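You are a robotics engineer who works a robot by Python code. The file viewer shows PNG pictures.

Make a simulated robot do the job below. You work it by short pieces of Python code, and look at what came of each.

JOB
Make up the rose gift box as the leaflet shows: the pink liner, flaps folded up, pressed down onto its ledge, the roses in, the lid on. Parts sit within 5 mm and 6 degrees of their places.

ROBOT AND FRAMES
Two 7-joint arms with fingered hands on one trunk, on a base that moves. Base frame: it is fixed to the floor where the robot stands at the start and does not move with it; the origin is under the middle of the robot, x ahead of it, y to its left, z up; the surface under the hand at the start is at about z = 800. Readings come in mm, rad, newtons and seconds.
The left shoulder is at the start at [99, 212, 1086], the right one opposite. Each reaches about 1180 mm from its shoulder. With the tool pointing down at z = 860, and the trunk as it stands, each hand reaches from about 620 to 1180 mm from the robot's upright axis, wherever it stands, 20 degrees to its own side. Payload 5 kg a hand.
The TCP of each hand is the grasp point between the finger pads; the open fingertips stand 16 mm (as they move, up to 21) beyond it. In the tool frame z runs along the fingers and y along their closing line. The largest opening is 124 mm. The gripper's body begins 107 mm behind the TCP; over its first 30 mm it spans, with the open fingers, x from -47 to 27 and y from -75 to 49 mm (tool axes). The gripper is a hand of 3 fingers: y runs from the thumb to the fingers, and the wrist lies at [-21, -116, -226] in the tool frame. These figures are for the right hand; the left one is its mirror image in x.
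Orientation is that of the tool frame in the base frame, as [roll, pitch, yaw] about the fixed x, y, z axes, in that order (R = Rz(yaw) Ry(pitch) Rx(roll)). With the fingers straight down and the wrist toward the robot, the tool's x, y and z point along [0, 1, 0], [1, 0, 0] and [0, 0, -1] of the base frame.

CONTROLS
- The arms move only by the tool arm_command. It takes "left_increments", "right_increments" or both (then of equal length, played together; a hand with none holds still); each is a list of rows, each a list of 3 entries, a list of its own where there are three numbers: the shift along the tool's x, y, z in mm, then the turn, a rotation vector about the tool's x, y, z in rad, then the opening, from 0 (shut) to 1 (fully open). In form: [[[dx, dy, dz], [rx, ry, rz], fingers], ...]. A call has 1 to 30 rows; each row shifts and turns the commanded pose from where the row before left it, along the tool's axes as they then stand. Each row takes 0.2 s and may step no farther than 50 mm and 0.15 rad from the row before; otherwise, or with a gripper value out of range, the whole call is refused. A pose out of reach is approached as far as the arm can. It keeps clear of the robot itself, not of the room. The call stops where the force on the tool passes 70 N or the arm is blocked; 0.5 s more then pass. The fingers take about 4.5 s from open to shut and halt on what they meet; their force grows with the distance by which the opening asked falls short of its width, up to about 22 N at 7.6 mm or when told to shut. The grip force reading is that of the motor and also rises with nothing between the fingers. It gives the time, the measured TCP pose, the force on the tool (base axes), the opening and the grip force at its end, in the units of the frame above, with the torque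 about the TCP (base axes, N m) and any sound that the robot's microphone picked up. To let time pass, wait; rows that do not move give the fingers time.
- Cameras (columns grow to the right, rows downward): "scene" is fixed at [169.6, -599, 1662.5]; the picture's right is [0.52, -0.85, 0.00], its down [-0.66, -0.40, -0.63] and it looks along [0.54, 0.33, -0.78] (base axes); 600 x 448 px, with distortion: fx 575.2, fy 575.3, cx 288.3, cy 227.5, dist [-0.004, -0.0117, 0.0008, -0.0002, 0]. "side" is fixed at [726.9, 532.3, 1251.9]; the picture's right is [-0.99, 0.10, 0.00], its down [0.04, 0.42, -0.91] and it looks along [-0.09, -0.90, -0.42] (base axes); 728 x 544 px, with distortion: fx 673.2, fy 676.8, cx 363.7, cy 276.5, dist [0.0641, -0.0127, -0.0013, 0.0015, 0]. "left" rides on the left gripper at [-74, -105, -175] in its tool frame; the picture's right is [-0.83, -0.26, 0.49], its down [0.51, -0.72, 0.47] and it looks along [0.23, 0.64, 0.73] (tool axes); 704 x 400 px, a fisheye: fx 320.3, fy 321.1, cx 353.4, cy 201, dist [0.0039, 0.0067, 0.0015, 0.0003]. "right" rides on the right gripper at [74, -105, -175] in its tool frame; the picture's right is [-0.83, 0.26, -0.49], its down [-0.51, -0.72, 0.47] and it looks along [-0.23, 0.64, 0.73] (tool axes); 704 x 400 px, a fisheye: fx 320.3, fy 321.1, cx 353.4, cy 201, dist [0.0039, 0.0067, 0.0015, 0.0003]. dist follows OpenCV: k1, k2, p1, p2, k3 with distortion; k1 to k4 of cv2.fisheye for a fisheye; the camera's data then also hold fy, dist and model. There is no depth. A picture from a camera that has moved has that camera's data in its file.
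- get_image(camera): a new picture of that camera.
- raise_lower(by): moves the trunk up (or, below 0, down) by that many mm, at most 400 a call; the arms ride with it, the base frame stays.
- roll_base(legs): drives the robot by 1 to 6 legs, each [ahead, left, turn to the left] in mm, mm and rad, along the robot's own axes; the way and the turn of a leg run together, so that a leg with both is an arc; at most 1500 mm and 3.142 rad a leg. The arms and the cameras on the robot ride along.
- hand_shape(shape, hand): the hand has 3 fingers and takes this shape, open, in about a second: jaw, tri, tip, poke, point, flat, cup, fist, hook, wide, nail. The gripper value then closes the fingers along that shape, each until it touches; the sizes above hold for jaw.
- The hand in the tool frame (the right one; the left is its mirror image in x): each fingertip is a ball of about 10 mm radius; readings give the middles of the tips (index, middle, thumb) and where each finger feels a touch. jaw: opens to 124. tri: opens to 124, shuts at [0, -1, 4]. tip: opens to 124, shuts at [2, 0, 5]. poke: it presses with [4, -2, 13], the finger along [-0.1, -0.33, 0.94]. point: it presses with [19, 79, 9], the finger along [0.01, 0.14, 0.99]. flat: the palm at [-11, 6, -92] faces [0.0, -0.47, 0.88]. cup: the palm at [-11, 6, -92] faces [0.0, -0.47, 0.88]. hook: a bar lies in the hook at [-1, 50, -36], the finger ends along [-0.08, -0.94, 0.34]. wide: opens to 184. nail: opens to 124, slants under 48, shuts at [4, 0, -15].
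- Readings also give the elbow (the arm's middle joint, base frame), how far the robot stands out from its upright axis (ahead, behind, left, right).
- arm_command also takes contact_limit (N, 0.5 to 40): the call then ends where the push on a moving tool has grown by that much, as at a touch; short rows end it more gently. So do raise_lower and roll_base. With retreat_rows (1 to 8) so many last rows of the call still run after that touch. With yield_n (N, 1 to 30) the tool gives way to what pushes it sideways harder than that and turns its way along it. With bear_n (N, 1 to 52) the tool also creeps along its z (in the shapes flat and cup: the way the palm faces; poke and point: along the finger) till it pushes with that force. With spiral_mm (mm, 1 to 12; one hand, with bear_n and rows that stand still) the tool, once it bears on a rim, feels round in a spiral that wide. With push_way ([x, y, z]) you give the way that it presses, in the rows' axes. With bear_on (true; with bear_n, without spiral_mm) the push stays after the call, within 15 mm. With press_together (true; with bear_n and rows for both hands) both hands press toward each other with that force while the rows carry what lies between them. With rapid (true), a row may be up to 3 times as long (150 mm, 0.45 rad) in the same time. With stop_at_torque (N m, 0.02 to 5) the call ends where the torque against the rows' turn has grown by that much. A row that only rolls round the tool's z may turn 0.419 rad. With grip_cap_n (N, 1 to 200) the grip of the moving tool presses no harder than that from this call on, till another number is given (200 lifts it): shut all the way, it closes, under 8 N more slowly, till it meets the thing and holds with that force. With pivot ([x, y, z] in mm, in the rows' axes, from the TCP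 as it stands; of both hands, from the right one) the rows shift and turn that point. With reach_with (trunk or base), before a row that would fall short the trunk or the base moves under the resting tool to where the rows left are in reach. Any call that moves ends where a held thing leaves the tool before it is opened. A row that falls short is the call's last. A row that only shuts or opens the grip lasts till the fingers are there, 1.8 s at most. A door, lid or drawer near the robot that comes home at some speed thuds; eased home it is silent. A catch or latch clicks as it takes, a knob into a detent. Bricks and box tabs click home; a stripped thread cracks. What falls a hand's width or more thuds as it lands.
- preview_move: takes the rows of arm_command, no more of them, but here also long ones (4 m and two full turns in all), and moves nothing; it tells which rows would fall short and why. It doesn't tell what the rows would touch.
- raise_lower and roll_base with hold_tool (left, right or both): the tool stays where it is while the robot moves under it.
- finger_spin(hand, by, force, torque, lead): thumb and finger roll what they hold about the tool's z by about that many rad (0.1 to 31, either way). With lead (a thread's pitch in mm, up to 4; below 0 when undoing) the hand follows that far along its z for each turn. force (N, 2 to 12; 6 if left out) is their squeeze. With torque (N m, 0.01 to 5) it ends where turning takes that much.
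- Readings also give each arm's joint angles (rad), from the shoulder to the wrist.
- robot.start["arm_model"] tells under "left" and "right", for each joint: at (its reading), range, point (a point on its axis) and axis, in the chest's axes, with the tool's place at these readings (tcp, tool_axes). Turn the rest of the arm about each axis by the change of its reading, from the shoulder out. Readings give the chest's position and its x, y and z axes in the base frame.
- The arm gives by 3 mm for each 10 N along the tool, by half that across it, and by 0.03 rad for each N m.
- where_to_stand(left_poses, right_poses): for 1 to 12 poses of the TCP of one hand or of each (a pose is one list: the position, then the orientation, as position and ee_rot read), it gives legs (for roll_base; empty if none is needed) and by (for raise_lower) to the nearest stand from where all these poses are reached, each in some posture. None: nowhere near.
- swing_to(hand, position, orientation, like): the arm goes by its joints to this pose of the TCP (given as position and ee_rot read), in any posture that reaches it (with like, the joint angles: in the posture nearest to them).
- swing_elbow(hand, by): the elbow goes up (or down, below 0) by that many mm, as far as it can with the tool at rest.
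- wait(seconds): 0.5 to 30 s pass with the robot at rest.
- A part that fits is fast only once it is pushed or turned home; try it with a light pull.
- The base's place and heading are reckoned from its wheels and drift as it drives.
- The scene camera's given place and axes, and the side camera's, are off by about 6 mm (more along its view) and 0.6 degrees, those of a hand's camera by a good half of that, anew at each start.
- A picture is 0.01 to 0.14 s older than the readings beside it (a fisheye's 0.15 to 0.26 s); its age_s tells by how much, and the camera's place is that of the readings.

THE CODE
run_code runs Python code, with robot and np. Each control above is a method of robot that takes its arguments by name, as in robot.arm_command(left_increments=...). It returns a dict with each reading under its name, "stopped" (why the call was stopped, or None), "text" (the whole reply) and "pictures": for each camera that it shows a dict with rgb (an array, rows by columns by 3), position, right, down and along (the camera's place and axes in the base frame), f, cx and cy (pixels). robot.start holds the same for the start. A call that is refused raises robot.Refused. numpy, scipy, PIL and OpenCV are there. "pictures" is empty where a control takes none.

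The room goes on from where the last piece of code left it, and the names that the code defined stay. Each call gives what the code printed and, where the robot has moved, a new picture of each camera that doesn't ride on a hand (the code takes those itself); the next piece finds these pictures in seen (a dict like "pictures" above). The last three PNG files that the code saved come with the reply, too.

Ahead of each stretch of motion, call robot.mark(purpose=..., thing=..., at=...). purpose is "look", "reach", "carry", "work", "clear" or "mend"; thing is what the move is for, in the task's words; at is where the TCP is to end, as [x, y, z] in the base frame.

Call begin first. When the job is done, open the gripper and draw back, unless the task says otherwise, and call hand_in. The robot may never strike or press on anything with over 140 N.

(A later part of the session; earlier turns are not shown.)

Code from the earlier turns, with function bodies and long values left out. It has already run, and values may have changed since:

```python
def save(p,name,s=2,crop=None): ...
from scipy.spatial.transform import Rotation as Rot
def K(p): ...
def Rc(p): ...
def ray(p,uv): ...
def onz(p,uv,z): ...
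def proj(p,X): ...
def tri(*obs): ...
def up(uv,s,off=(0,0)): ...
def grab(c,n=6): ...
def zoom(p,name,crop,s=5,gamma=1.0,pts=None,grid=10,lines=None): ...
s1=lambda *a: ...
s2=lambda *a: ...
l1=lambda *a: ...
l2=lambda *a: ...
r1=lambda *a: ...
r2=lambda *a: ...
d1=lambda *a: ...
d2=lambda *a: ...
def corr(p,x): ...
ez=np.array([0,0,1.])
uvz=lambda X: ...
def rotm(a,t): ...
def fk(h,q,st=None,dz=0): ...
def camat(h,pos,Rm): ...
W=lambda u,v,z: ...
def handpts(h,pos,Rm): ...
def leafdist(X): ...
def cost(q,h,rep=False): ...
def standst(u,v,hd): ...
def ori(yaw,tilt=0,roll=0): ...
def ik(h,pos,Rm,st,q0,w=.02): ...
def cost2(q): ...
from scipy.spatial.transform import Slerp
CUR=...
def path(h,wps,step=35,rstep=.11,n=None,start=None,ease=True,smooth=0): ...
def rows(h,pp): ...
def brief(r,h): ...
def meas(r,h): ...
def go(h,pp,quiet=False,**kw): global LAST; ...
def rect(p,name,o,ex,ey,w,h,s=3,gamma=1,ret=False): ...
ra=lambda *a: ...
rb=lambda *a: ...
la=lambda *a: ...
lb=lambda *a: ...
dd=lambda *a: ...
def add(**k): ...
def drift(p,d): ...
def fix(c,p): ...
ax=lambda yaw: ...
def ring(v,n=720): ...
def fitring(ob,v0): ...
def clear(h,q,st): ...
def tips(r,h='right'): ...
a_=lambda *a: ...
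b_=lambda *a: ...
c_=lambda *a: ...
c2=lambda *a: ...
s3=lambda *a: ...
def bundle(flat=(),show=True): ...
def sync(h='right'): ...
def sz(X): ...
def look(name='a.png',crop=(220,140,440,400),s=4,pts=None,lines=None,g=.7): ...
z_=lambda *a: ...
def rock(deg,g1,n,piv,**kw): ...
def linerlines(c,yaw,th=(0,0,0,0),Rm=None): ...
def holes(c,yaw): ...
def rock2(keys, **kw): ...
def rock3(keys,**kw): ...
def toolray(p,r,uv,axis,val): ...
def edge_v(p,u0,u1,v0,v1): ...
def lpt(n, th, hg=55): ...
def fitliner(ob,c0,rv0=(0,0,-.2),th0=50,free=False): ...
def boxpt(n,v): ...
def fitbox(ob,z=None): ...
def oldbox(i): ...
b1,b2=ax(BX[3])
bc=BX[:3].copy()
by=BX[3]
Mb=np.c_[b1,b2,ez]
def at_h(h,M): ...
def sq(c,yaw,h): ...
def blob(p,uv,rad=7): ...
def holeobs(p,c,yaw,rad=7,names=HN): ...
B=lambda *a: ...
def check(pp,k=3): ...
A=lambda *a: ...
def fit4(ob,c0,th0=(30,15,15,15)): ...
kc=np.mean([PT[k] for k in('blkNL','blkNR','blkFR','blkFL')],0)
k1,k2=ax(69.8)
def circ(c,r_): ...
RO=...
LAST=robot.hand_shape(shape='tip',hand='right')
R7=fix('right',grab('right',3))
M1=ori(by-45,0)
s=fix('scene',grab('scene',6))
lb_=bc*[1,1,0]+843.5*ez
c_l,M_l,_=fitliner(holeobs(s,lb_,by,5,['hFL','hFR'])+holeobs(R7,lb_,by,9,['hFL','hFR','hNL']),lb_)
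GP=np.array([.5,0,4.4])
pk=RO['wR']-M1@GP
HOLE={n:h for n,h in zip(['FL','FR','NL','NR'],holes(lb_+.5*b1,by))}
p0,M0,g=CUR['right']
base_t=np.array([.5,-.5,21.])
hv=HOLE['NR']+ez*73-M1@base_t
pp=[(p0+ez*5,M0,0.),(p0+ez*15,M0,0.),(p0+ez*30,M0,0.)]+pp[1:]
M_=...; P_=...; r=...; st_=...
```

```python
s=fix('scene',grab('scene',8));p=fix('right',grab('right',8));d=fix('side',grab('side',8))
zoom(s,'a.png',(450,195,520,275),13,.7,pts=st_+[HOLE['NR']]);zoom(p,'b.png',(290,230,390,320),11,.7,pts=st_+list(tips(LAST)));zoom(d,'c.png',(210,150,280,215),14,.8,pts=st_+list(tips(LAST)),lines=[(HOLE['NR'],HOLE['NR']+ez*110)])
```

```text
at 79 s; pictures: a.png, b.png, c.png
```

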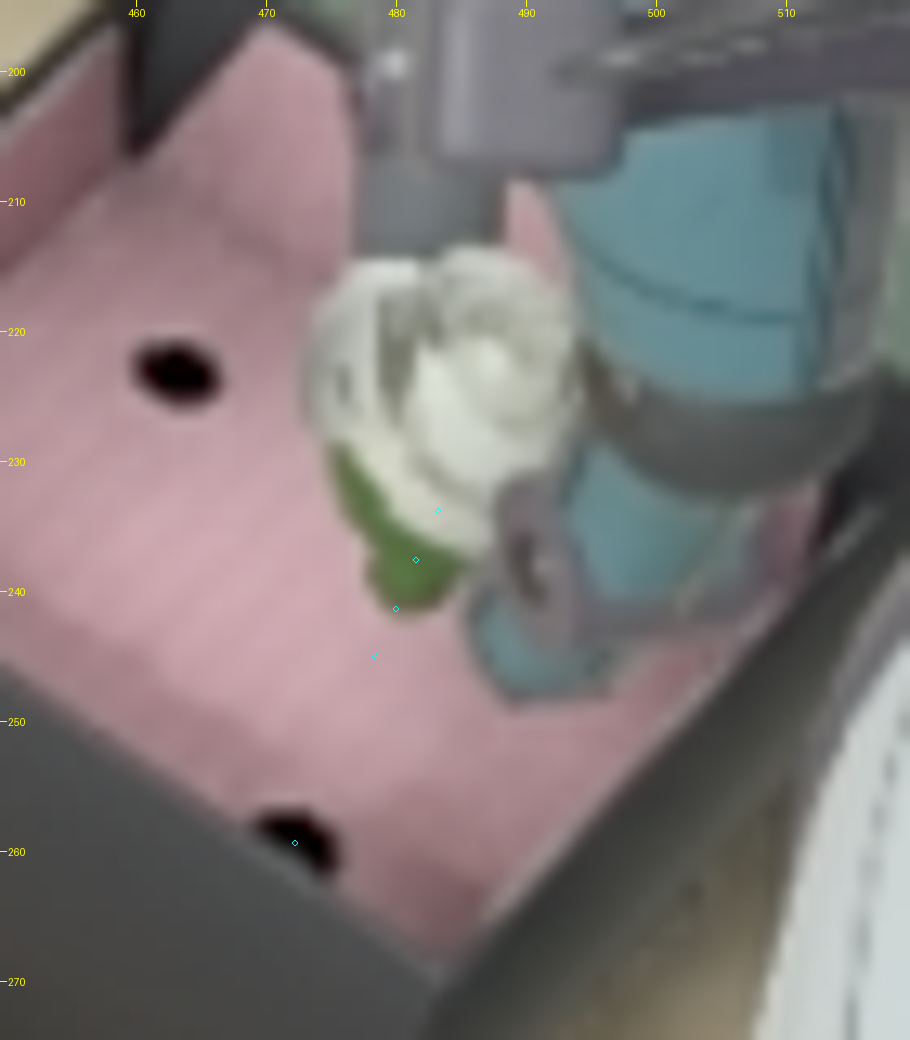

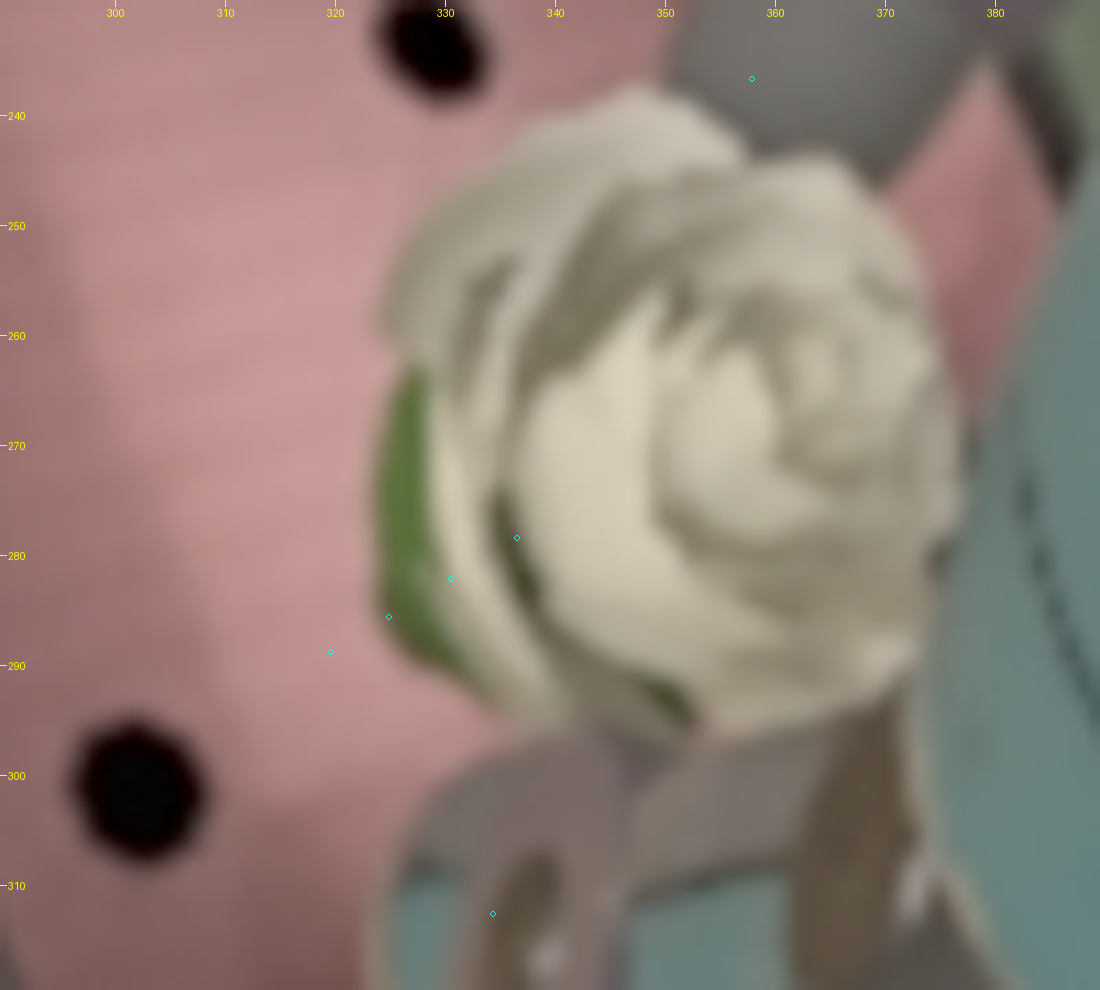

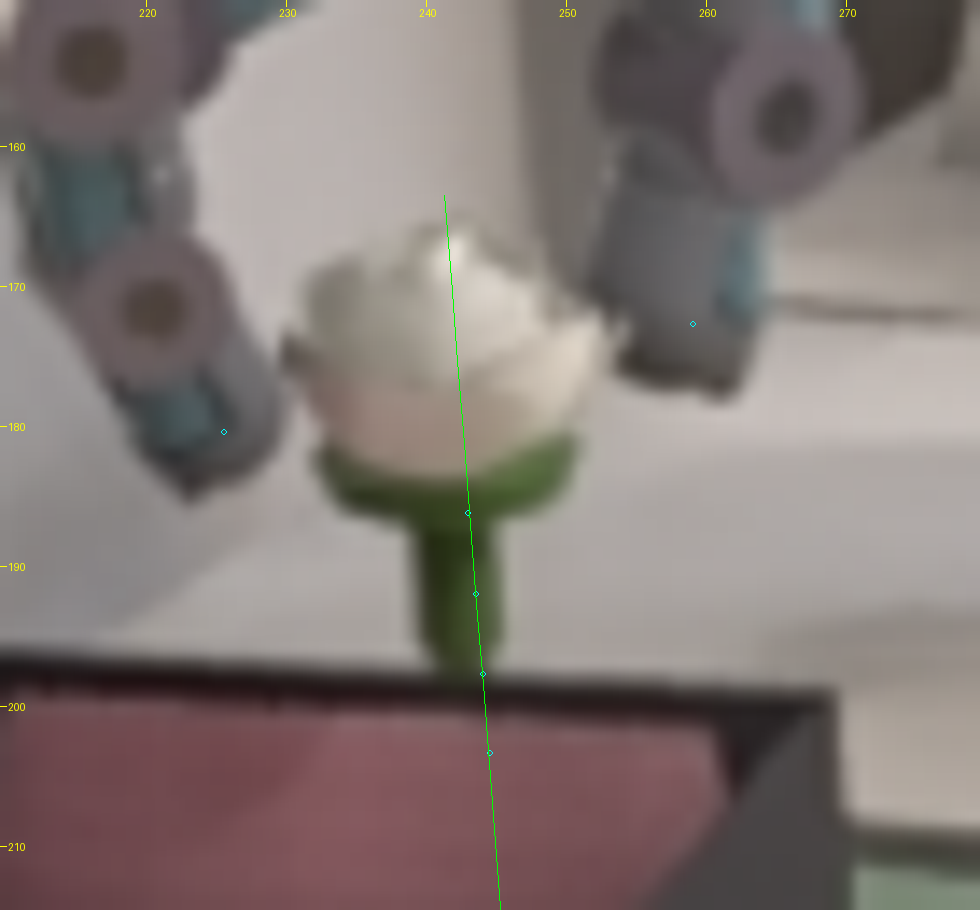

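```python
X,e=tri((s,up((412,570),13,(450,195))),(d,up((461,632),14,(210,150))));print(X,e,X-HOLE['NR'],M_.T@(X-P_))
print([onz(p,blob(p,proj(p,HOLE[n])[0],9),843.5)-HOLE[n] for n in('NR','NL','FL')])
for zt in (33,36,39): print(toolray(p,LAST,up((447,592),11,(290,230)),2,zt))
# finger joints in the tool frame from the side picture
for n,a,x in [('thumb IP',(787,117),10),('thumb tip',(683,322),0.5),('index DIP',(153,312),9.5),('index tip',(205,418),.9)]: print(n,toolray(d,LAST,up(a,14,(210,150)),0,x))
```

```text
[ 827.5 -561.3  900.3] [0.1, 0.1] [ 2.2  0.3 56.8] [-0.5  1.4 35.6]
[array([-0.6, -1.7,  0. ]), array([-0.6, -1.1,  0. ]), array([-0., -1.,  0.])]
[-0.2 -0.6 33. ]
[-1.3  0.9 36. ]
[-2.3  2.4 39. ]
thumb IP [ 10.  -42.1 -22.2]
thumb tip [  0.5 -31.1   3. ]
index DIP [  9.5  41.5 -13.1]
index tip [ 0.9 32.4  3.2]
at 79 s; pictures: none, as the robot has not moved
```

```python
tipt=np.array([-.9,1.15,42.]);M2=ori(by-45,-13);hl=HOLE['NR']+[-.25,-.65,0]
ins=lambda k:hl-M2@(tipt-[0,0,k])
sync();r=go('right',path('right',[(ins(-4)+ez*18,M2),(ins(-4),M2)],step=15,rstep=.08,smooth=1));print(ins(-4))
P_,M_=meas(r,'right');st_=[P_+M_@(tipt-[0,0,k]) for k in(0,6)]
p=look(crop=(260,200,420,380),s=6,pts=st_+list(HOLE.values()),lines=sq(bc,by,62));s=fix('scene',grab('scene',4));zoom(s,'b.png',(440,210,510,290),11,.7,pts=st_+[HOLE['NR']])
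```

```text
stop None t 80.8 {'position': [833.8, -556.0, 890.4], 'ee_rot': [-2.922, -0.001, 2.125], 'force': [-0.1, -0.3, -1.0], 'moment': [0.01, -0.01, 0.02], 'opening': 39.9, 'grasp_force': 6.8, 'shape': 'tip', 'fingertips': [[0.9, 30.2, 5.2], [-13.1, -2.0, -70.6], [0.9, -30.5, 3.3]], 'touch': [[1.3, 23.6, 3.7], None, [-0.9, -22.7, 2.8]], 'joint angles': [-0.719, 2.424, 1.321, 1.395, 1.888, -1.094, -0.335], 'elbow': [354.0, -688.7, 1162.4]} {}
[ 832.4 -556.6  888.6]
at 81 s; pictures: scene, side, a.png, b.png
```

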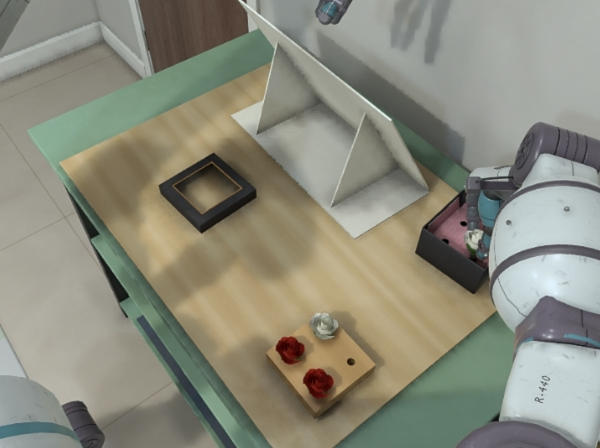

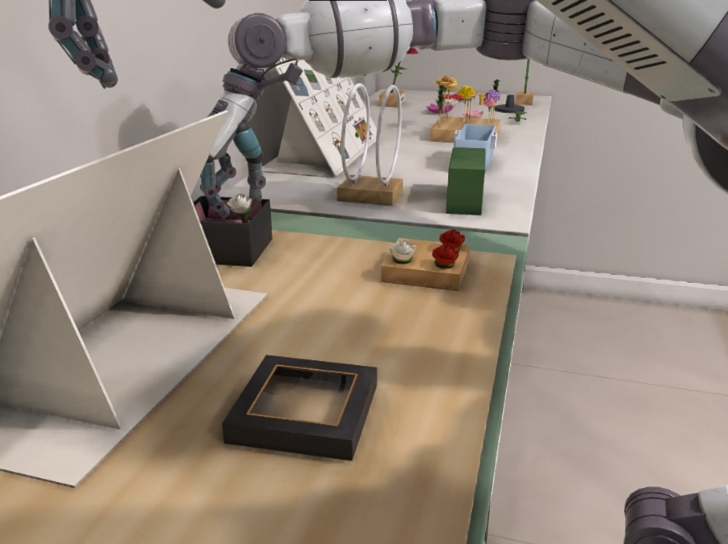

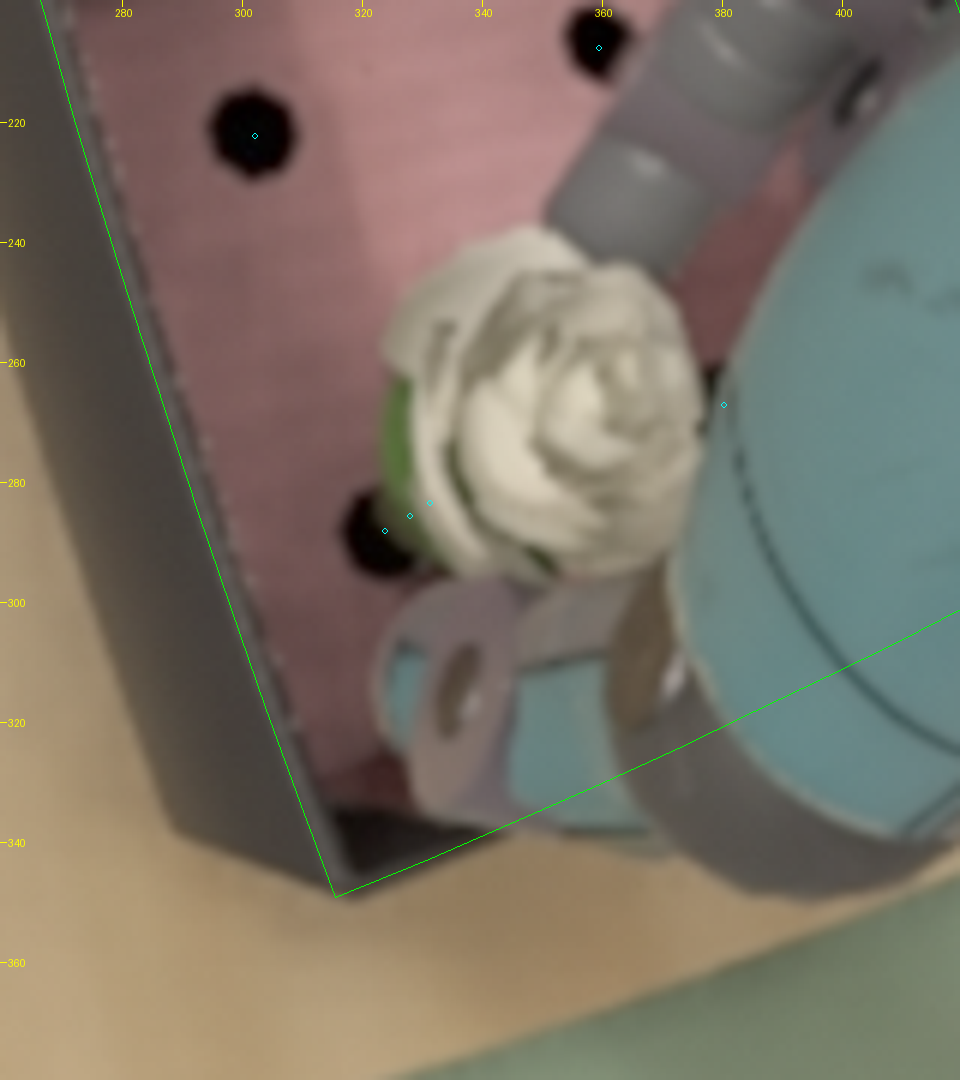

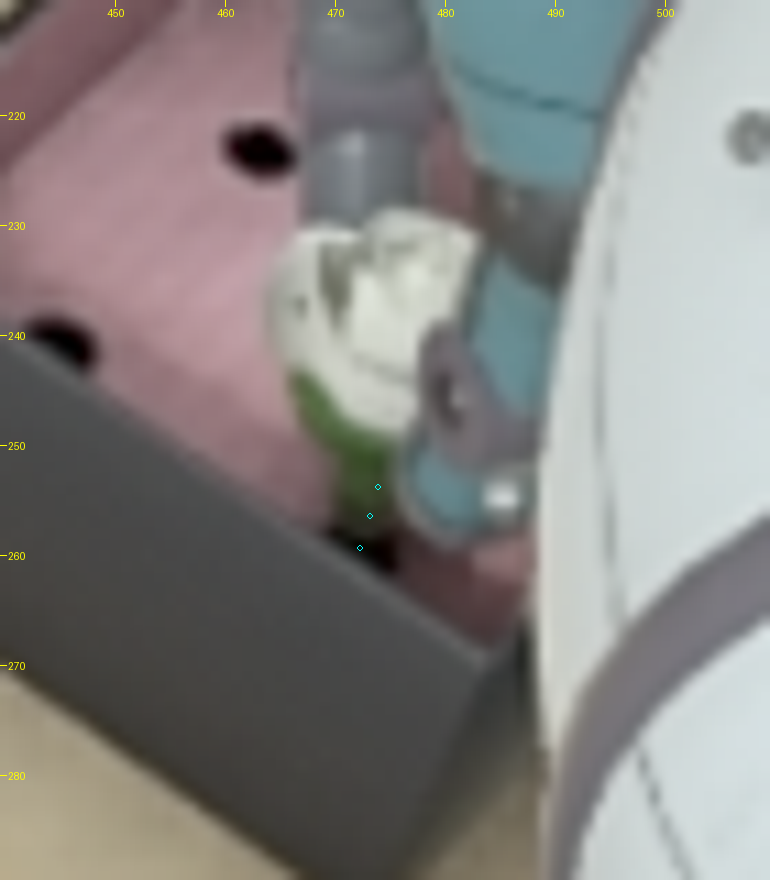

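```python
tipt=np.array([.1,.8,42.]);hl=HOLE['NR']+[0,-.3,0]
sync();r=go('right',path('right',[(ins(-2),M2),(ins(16),M2)],step=3,ease=False),contact_limit=3);print(ins(16),(tips(r)-bc)@Mb)
P_,M_=meas(r,'right');st_=[P_+M_@(tipt-[0,0,k]) for k in(0,6)]
p=look(crop=(260,200,420,380),s=6,pts=st_+list(HOLE.values()),lines=sq(bc,by,62))
```

```text
stop None t 82.7 {'position': [828.4, -559.0, 866.7], 'ee_rot': [-2.914, -0.001, 2.118], 'force': [-0.8, 0.7, 1.3], 'moment': [-0.05, 0.05, -0.04], 'opening': 40.9, 'grasp_force': 7.2, 'shape': 'tip', 'fingertips': [[1.0, 29.0, 5.4], [-13.1, -2.0, -70.6], [0.1, -32.2, 3.9]], 'touch': [[2.1, 21.6, 3.3], None, [-1.2, -25.9, 3.5]], 'joint angles': [-0.735, 2.417, 1.302, 1.405, 1.874, -1.068, -0.325], 'elbow': [351.4, -687.4, 1152.8]} {}
[ 829.7 -559.3  869. ] [[ -6.6  -5.  -28.9]
 [ -5.9 -24.3  52.1]
 [-48.1 -47.4 -13.6]]
at 83 s; pictures: scene, side, a.png
```

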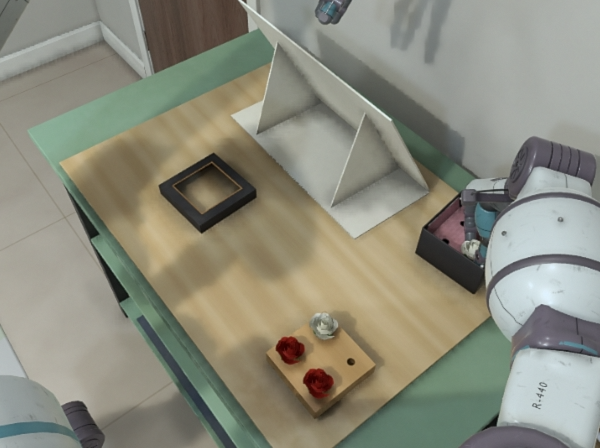

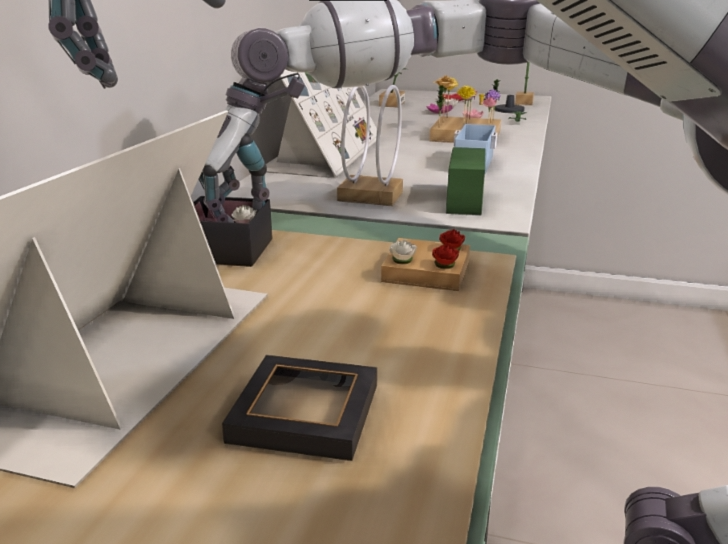

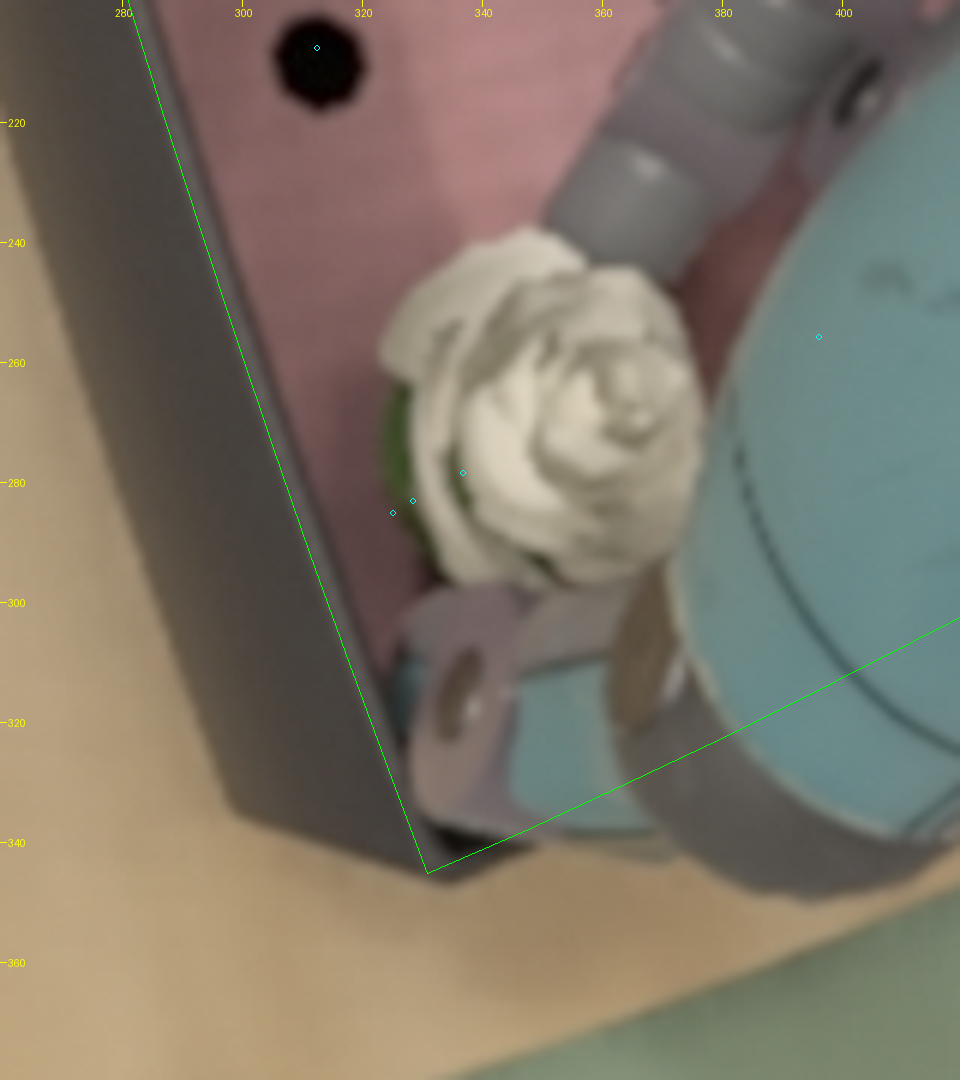

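```python
def release(side,gap=.43,shift=5.):
    sync();p0,M0,g=CUR['right'];yh=M0[:,1]*[1,1,0];yh=side*yh/np.linalg.norm(yh)
    robot.mark(purpose='clear',thing='rose',at=(p0+yh*shift+ez*60).tolist())
    g0=.33
    pp=[(p0+yh*shift*a+ez*1.5*a,M0,g0+(gap-g0)*b) for a,b in((.1,.4),(.5,.8),(.85,1),(1,1))]
    pp+=[(p0+yh*shift+ez*z,M0,gap) for z in(4,10,20,34,50,60)]
    return go('right',pp)
r=release(+1)
p=look(crop=(220,160,420,380),s=5,lines=circ(HOLE['NR']+18.5*ez,21));l=fix('left',grab('left',3));zoom(l,'c.png',(590,70,704,200),8,.7)
```

```text
stop None t 85.5 {'position': [832.4, -556.3, 926.3], 'ee_rot': [-2.916, -0.001, 2.118], 'force': [0.8, 0.1, 0.2], 'moment': [0.01, 0.03, 0.0], 'opening': 53.5, 'grasp_force': 0.1, 'shape': 'tip', 'fingertips': [[1.3, 36.1, 5.1], [-13.3, -4.0, -56.6], [-0.5, -37.5, 4.1]], 'joint angles': [-0.684, 2.429, 1.34, 1.379, 1.901, -1.148, -0.323], 'elbow': [354.8, -684.6, 1174.8]} {}
at 85 s; pictures: scene, side, a.png, c.png
```

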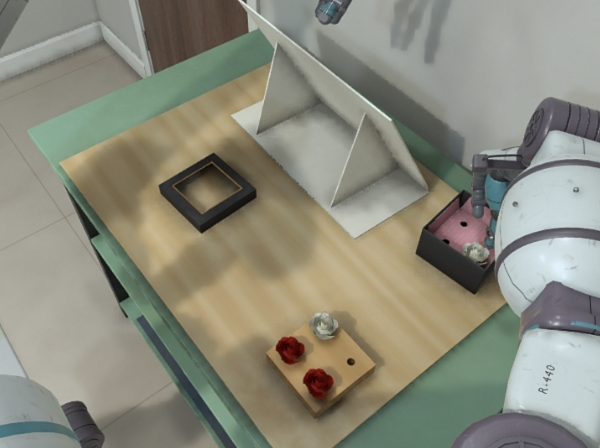

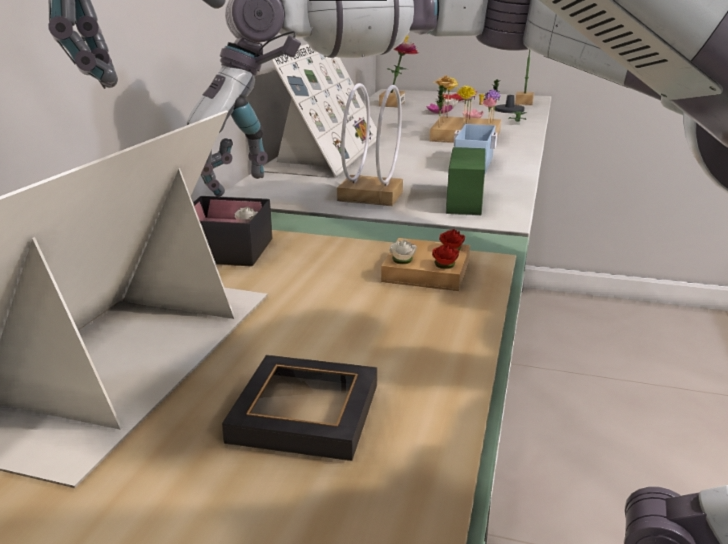

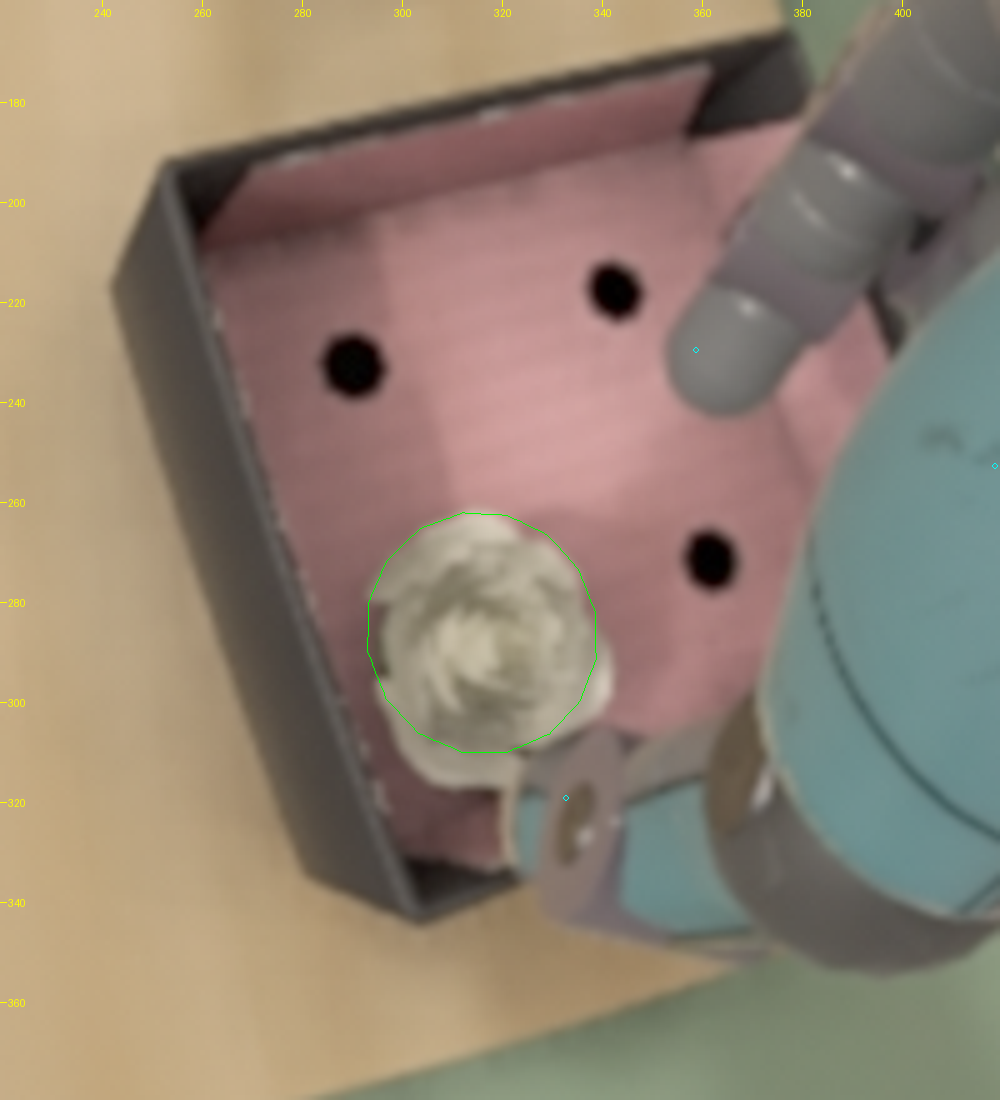

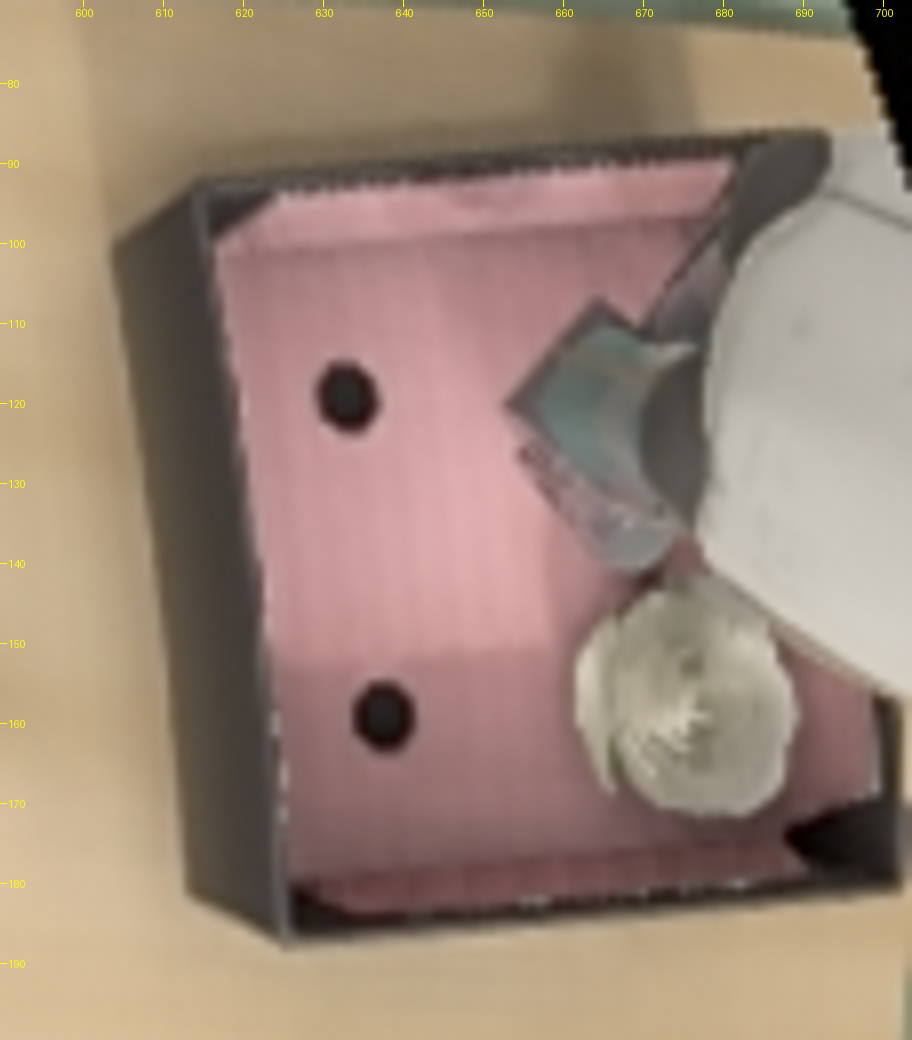

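```python
def pick(n,yaw,tilt,dz,via=None):
    global Mk
    Mk=ori(yaw,tilt);pk=RO[n]+dz*ez-Mk@np.array([.6,0,4.])
    sync();p0,M0,g=CUR['right']
    pp=path('right',[(pk+ez*62+(p0-pk)*[.14,.14,0],Mk,.45),(pk+ez*34,Mk,.45)],step=35,rstep=.13,smooth=1)
    assert check(pp+[(pk,Mk,.45)])
    robot.mark(purpose='reach',thing=('white' if n[0]=='w' else 'red')+' rose',at=pk.tolist())
    go('right',pp,quiet=True);sync()
    r=go('right',path('right',[(pk,Mk,.44)],step=15)+[(pk,Mk,0.)],grip_cap_n=7);print(pk,tips(r));return r
r=pick('wL',by-45,-4,3);look(crop=(260,180,420,380),s=5);d=fix('side',grab('side',3));zoom(d,'c.png',(355,165,485,295),7,0.8,pts=tips(r))
```

```text
{'leaf': 70, 'hoop': 134, 'green': 189, 'wall': 190, 'low': 1040, 'err': 0} 11 every row is in reach
stop None t 90.3 {'position': [576.2, -407.0, 861.4], 'ee_rot': [-3.068, -0.006, 2.123], 'force': [-0.2, -0.6, 0.6], 'moment': [0.01, 0.01, -0.01], 'opening': 42.3, 'grasp_force': 7.2, 'shape': 'tip', 'fingertips': [[1.4, 30.0, 4.5], [-13.0, -4.2, -62.8], [0.0, -32.1, 3.3]], 'touch': [[2.3, 24.0, 4.5], None, [-1.2, -23.9, 2.0]], 'joint angles': [-0.646, 1.988, 1.246, 2.318, 1.492, -0.892, 0.251], 'elbow': [159.5, -751.3, 1145.4]} {}
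[ 575.6 -408.2  861. ] [[ 600.6 -390.3  854.7]
 [ 583.6 -418.2  924.3]
 [ 548.7 -423.9  860.5]]
at 90 s; pictures: scene, side, a.png, c.png
```

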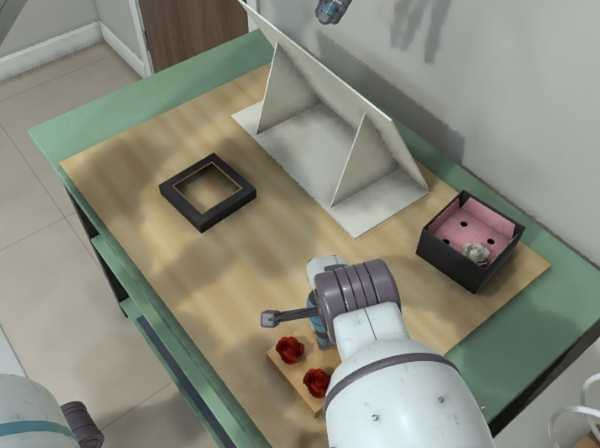

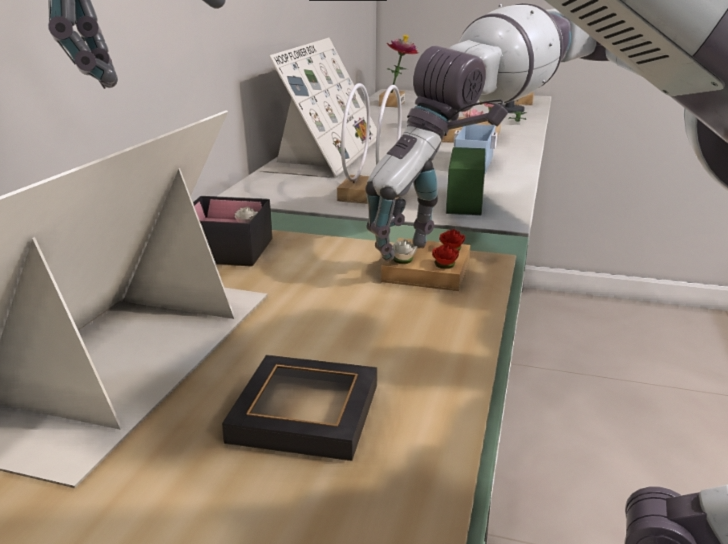

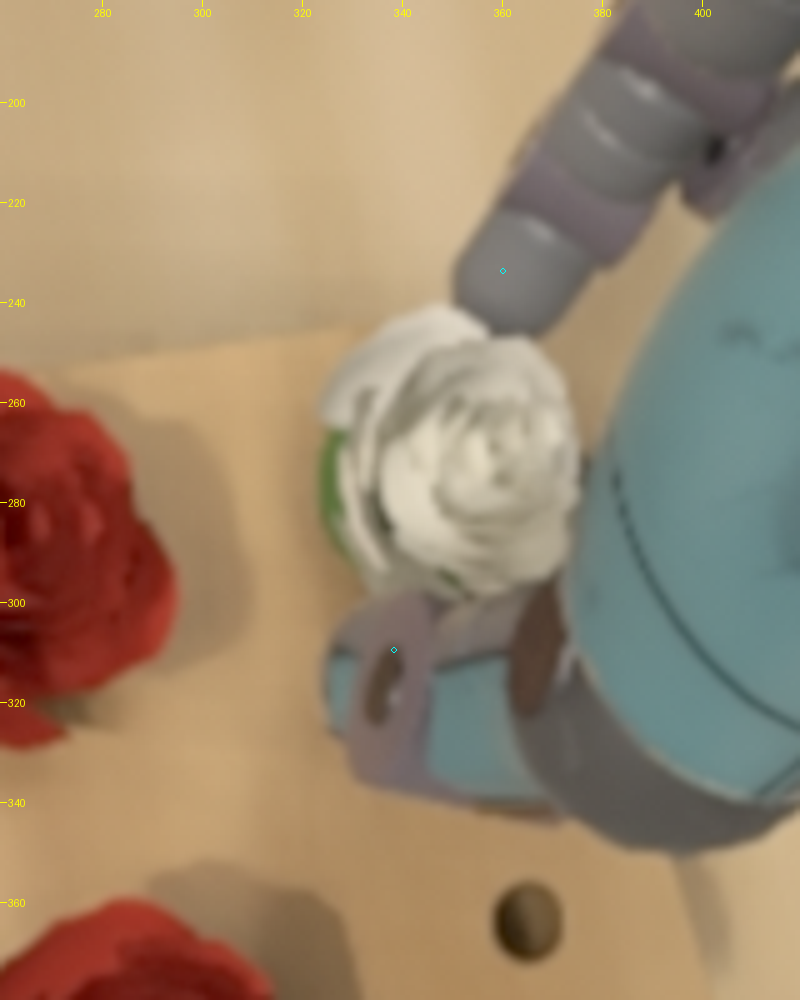

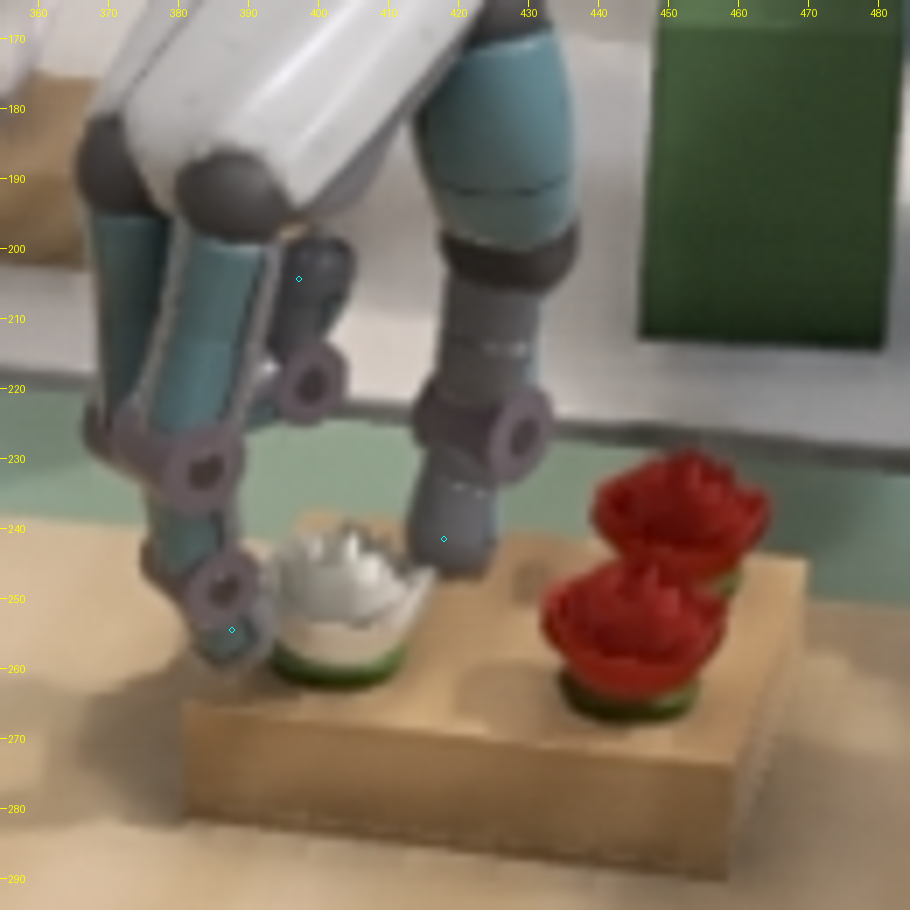

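```python
def carry(n,yaw,tilt,hole,hover):
    global tipt,axt,M2,P_,M_,s,d,p
    sync();p0,M0,g=CUR['right'];tipt=M0.T@(RO[n]*[1,1,0]+814.5*ez-p0);axt=M0.T@(-ez);M2=ori(yaw,tilt);print(tipt)
    hv=hover-M2@tipt;end=HOLE[hole]-M2@(tipt-10*axt);sl=Slerp([0,1],Rot.from_matrix([M0,M2]))
    p1=(p0+ez*30,M0,0.)
    pp=[(p0+ez*5,M0,0.),(p0+ez*15,M0,0.),p1]+path('right',[(p0+ez*45,),(p0+ez*88+(hv-p0)*[.25,.25,0],sl(.2).as_matrix()),(hv+ez*6-(hv-p0)*[.15,.15,0],M2),(hv,M2)],step=32,smooth=1,start=p1)
    assert check(pp+path('right',[(end,M2)],start=pp[-1]))
    robot.mark(purpose='carry',thing=('white' if n[0]=='w' else 'red')+' rose',at=end.tolist())
    r=go('right',pp);P_,M_=meas(r,'right');st_=[P_+M_@(tipt-k*axt) for k in(0,6.5,23.5)]
    s=fix('scene',grab('scene',6));p=fix('right',grab('right',4));d=fix('side',grab('side',6))
    global CS,CD
    u,v=proj(s,st_[1])[0].astype(int);CS=(int(u)-30,int(v)-35);zoom(s,'a.png',CS+(CS[0]+60,CS[1]+60),14,.7,pts=st_)
    u,v=proj(d,st_[1])[0].astype(int);CD=(int(u)-30,int(v)-40);zoom(d,'b.png',CD+(CD[0]+60,CD[1]+60),14,.8,pts=st_)
    zoom(p,'c.png',(260,200,400,340),7,.7,pts=st_+list(HOLE.values()))
carry('wL',by-45,9,'FL',bc+ez*17)
```

```text
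[-0.3  2.  46.9]
{'leaf': 68, 'hoop': 62, 'green': 170, 'wall': 80, 'low': 1019, 'err': 0} 19 every row is in reach
stop None t 93.8 {'position': [850.0, -543.2, 947.8], 'ee_rot': [2.984, -0.001, 2.124], 'force': [-1.1, -0.2, -0.1], 'moment': [-0.04, -0.01, 0.01], 'opening': 41.6, 'grasp_force': 7.1, 'shape': 'tip', 'fingertips': [[1.4, 30.0, 4.5], [-12.8, -2.4, -71.5], [0.2, -32.3, 4.2]], 'touch': [[2.4, 22.7, 4.8], None, [-0.5, -23.5, 2.3]], 'joint angles': [-0.764, 2.281, 1.436, 1.511, 1.981, -0.82, -0.414], 'elbow': [300.3, -716.4, 1144.7]} {}
at 94 s; pictures: scene, side, a.png, b.png, c.png
```

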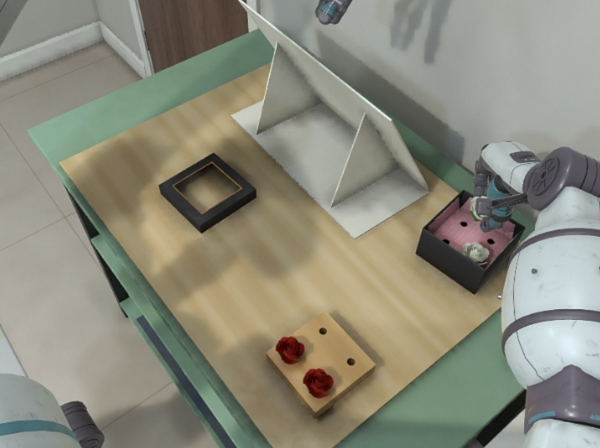

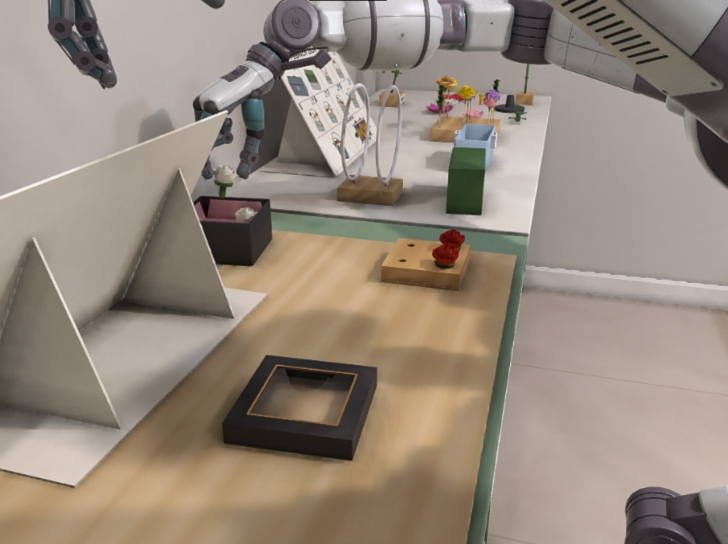

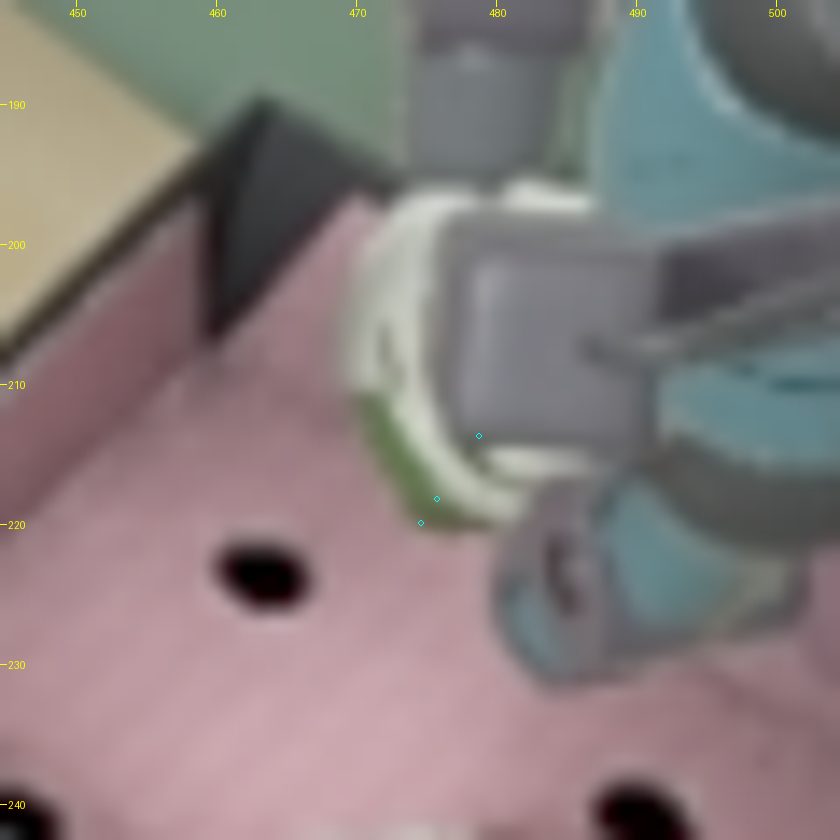

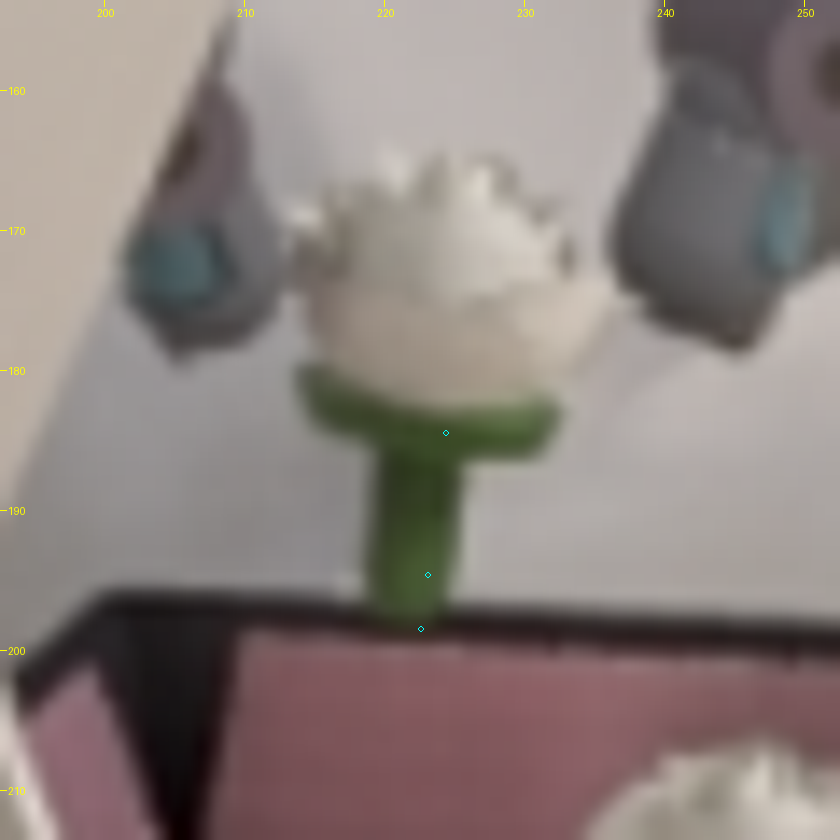

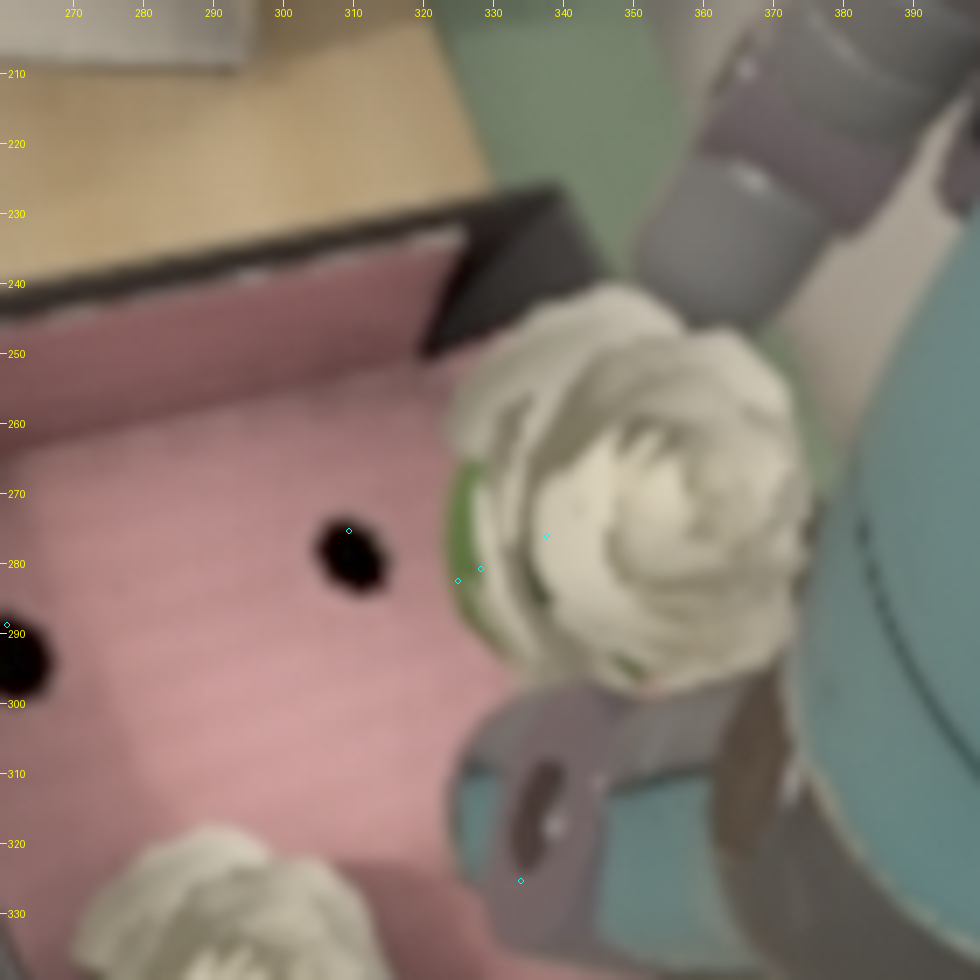

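```python
def holeoff(p,names,rad=10):
    o=np.array([onz(p,blob(p,proj(p,HOLE[n])[0],rad),843.5)-HOLE[n] for n in names]);print('holes seen at',o);return o.mean(0)
o=holeoff(p,['FL','NL']);o=(o+[-2.2,-1.4,0])/2
hl=HOLE['FL']+o;ins=lambda k:hl-M2@(tipt-k*axt)
sync();r=go('right',path('right',[(ins(-4)+ez*25,M2),(ins(-4),M2)],step=15,smooth=1));print(ins(-4),(tips(r)-bc)@Mb)
def inlook():
    global p,s,P_,M_
    P_,M_=meas(LAST,'right');st_=[P_+M_@(tipt-k*axt) for k in(0,6.5)]
    p=look(crop=(260,200,420,380),s=6,pts=st_+list(HOLE.values()),lines=sq(bc,by,62));l=fix('left',grab('left',3));zoom(l,'c.png',(590,70,704,200),7,.7)
inlook();holeoff(p,['NL']);
```

```text
holes seen at [[-2.1 -3.4  0. ]
 [-2.6 -3.8  0. ]]
stop None t 95.3 {'position': [880.4, -529.4, 893.2], 'ee_rot': [2.984, 0.001, 2.122], 'force': [-1.1, -0.7, 0.8], 'moment': [0.03, -0.03, -0.01], 'opening': 41.6, 'grasp_force': 6.7, 'shape': 'tip', 'fingertips': [[1.4, 30.0, 4.5], [-12.8, -2.4, -71.5], [0.2, -32.3, 4.2]], 'touch': [[1.4, 22.7, 4.9], None, [-1.3, -23.6, 2.2]], 'joint angles': [-0.836, 2.349, 1.426, 1.454, 1.957, -0.75, -0.429], 'elbow': [330.0, -706.6, 1119.9]} {}
[ 881.6 -527.6  893.4] [[39.1 38.5  9.7]
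 [18.  -2.6 79.7]
 [-3.6 -5.9  0.2]]
holes seen at [[-2.2 -3.5  0. ]]
at 95 s; pictures: scene, side, a.png, c.png
```

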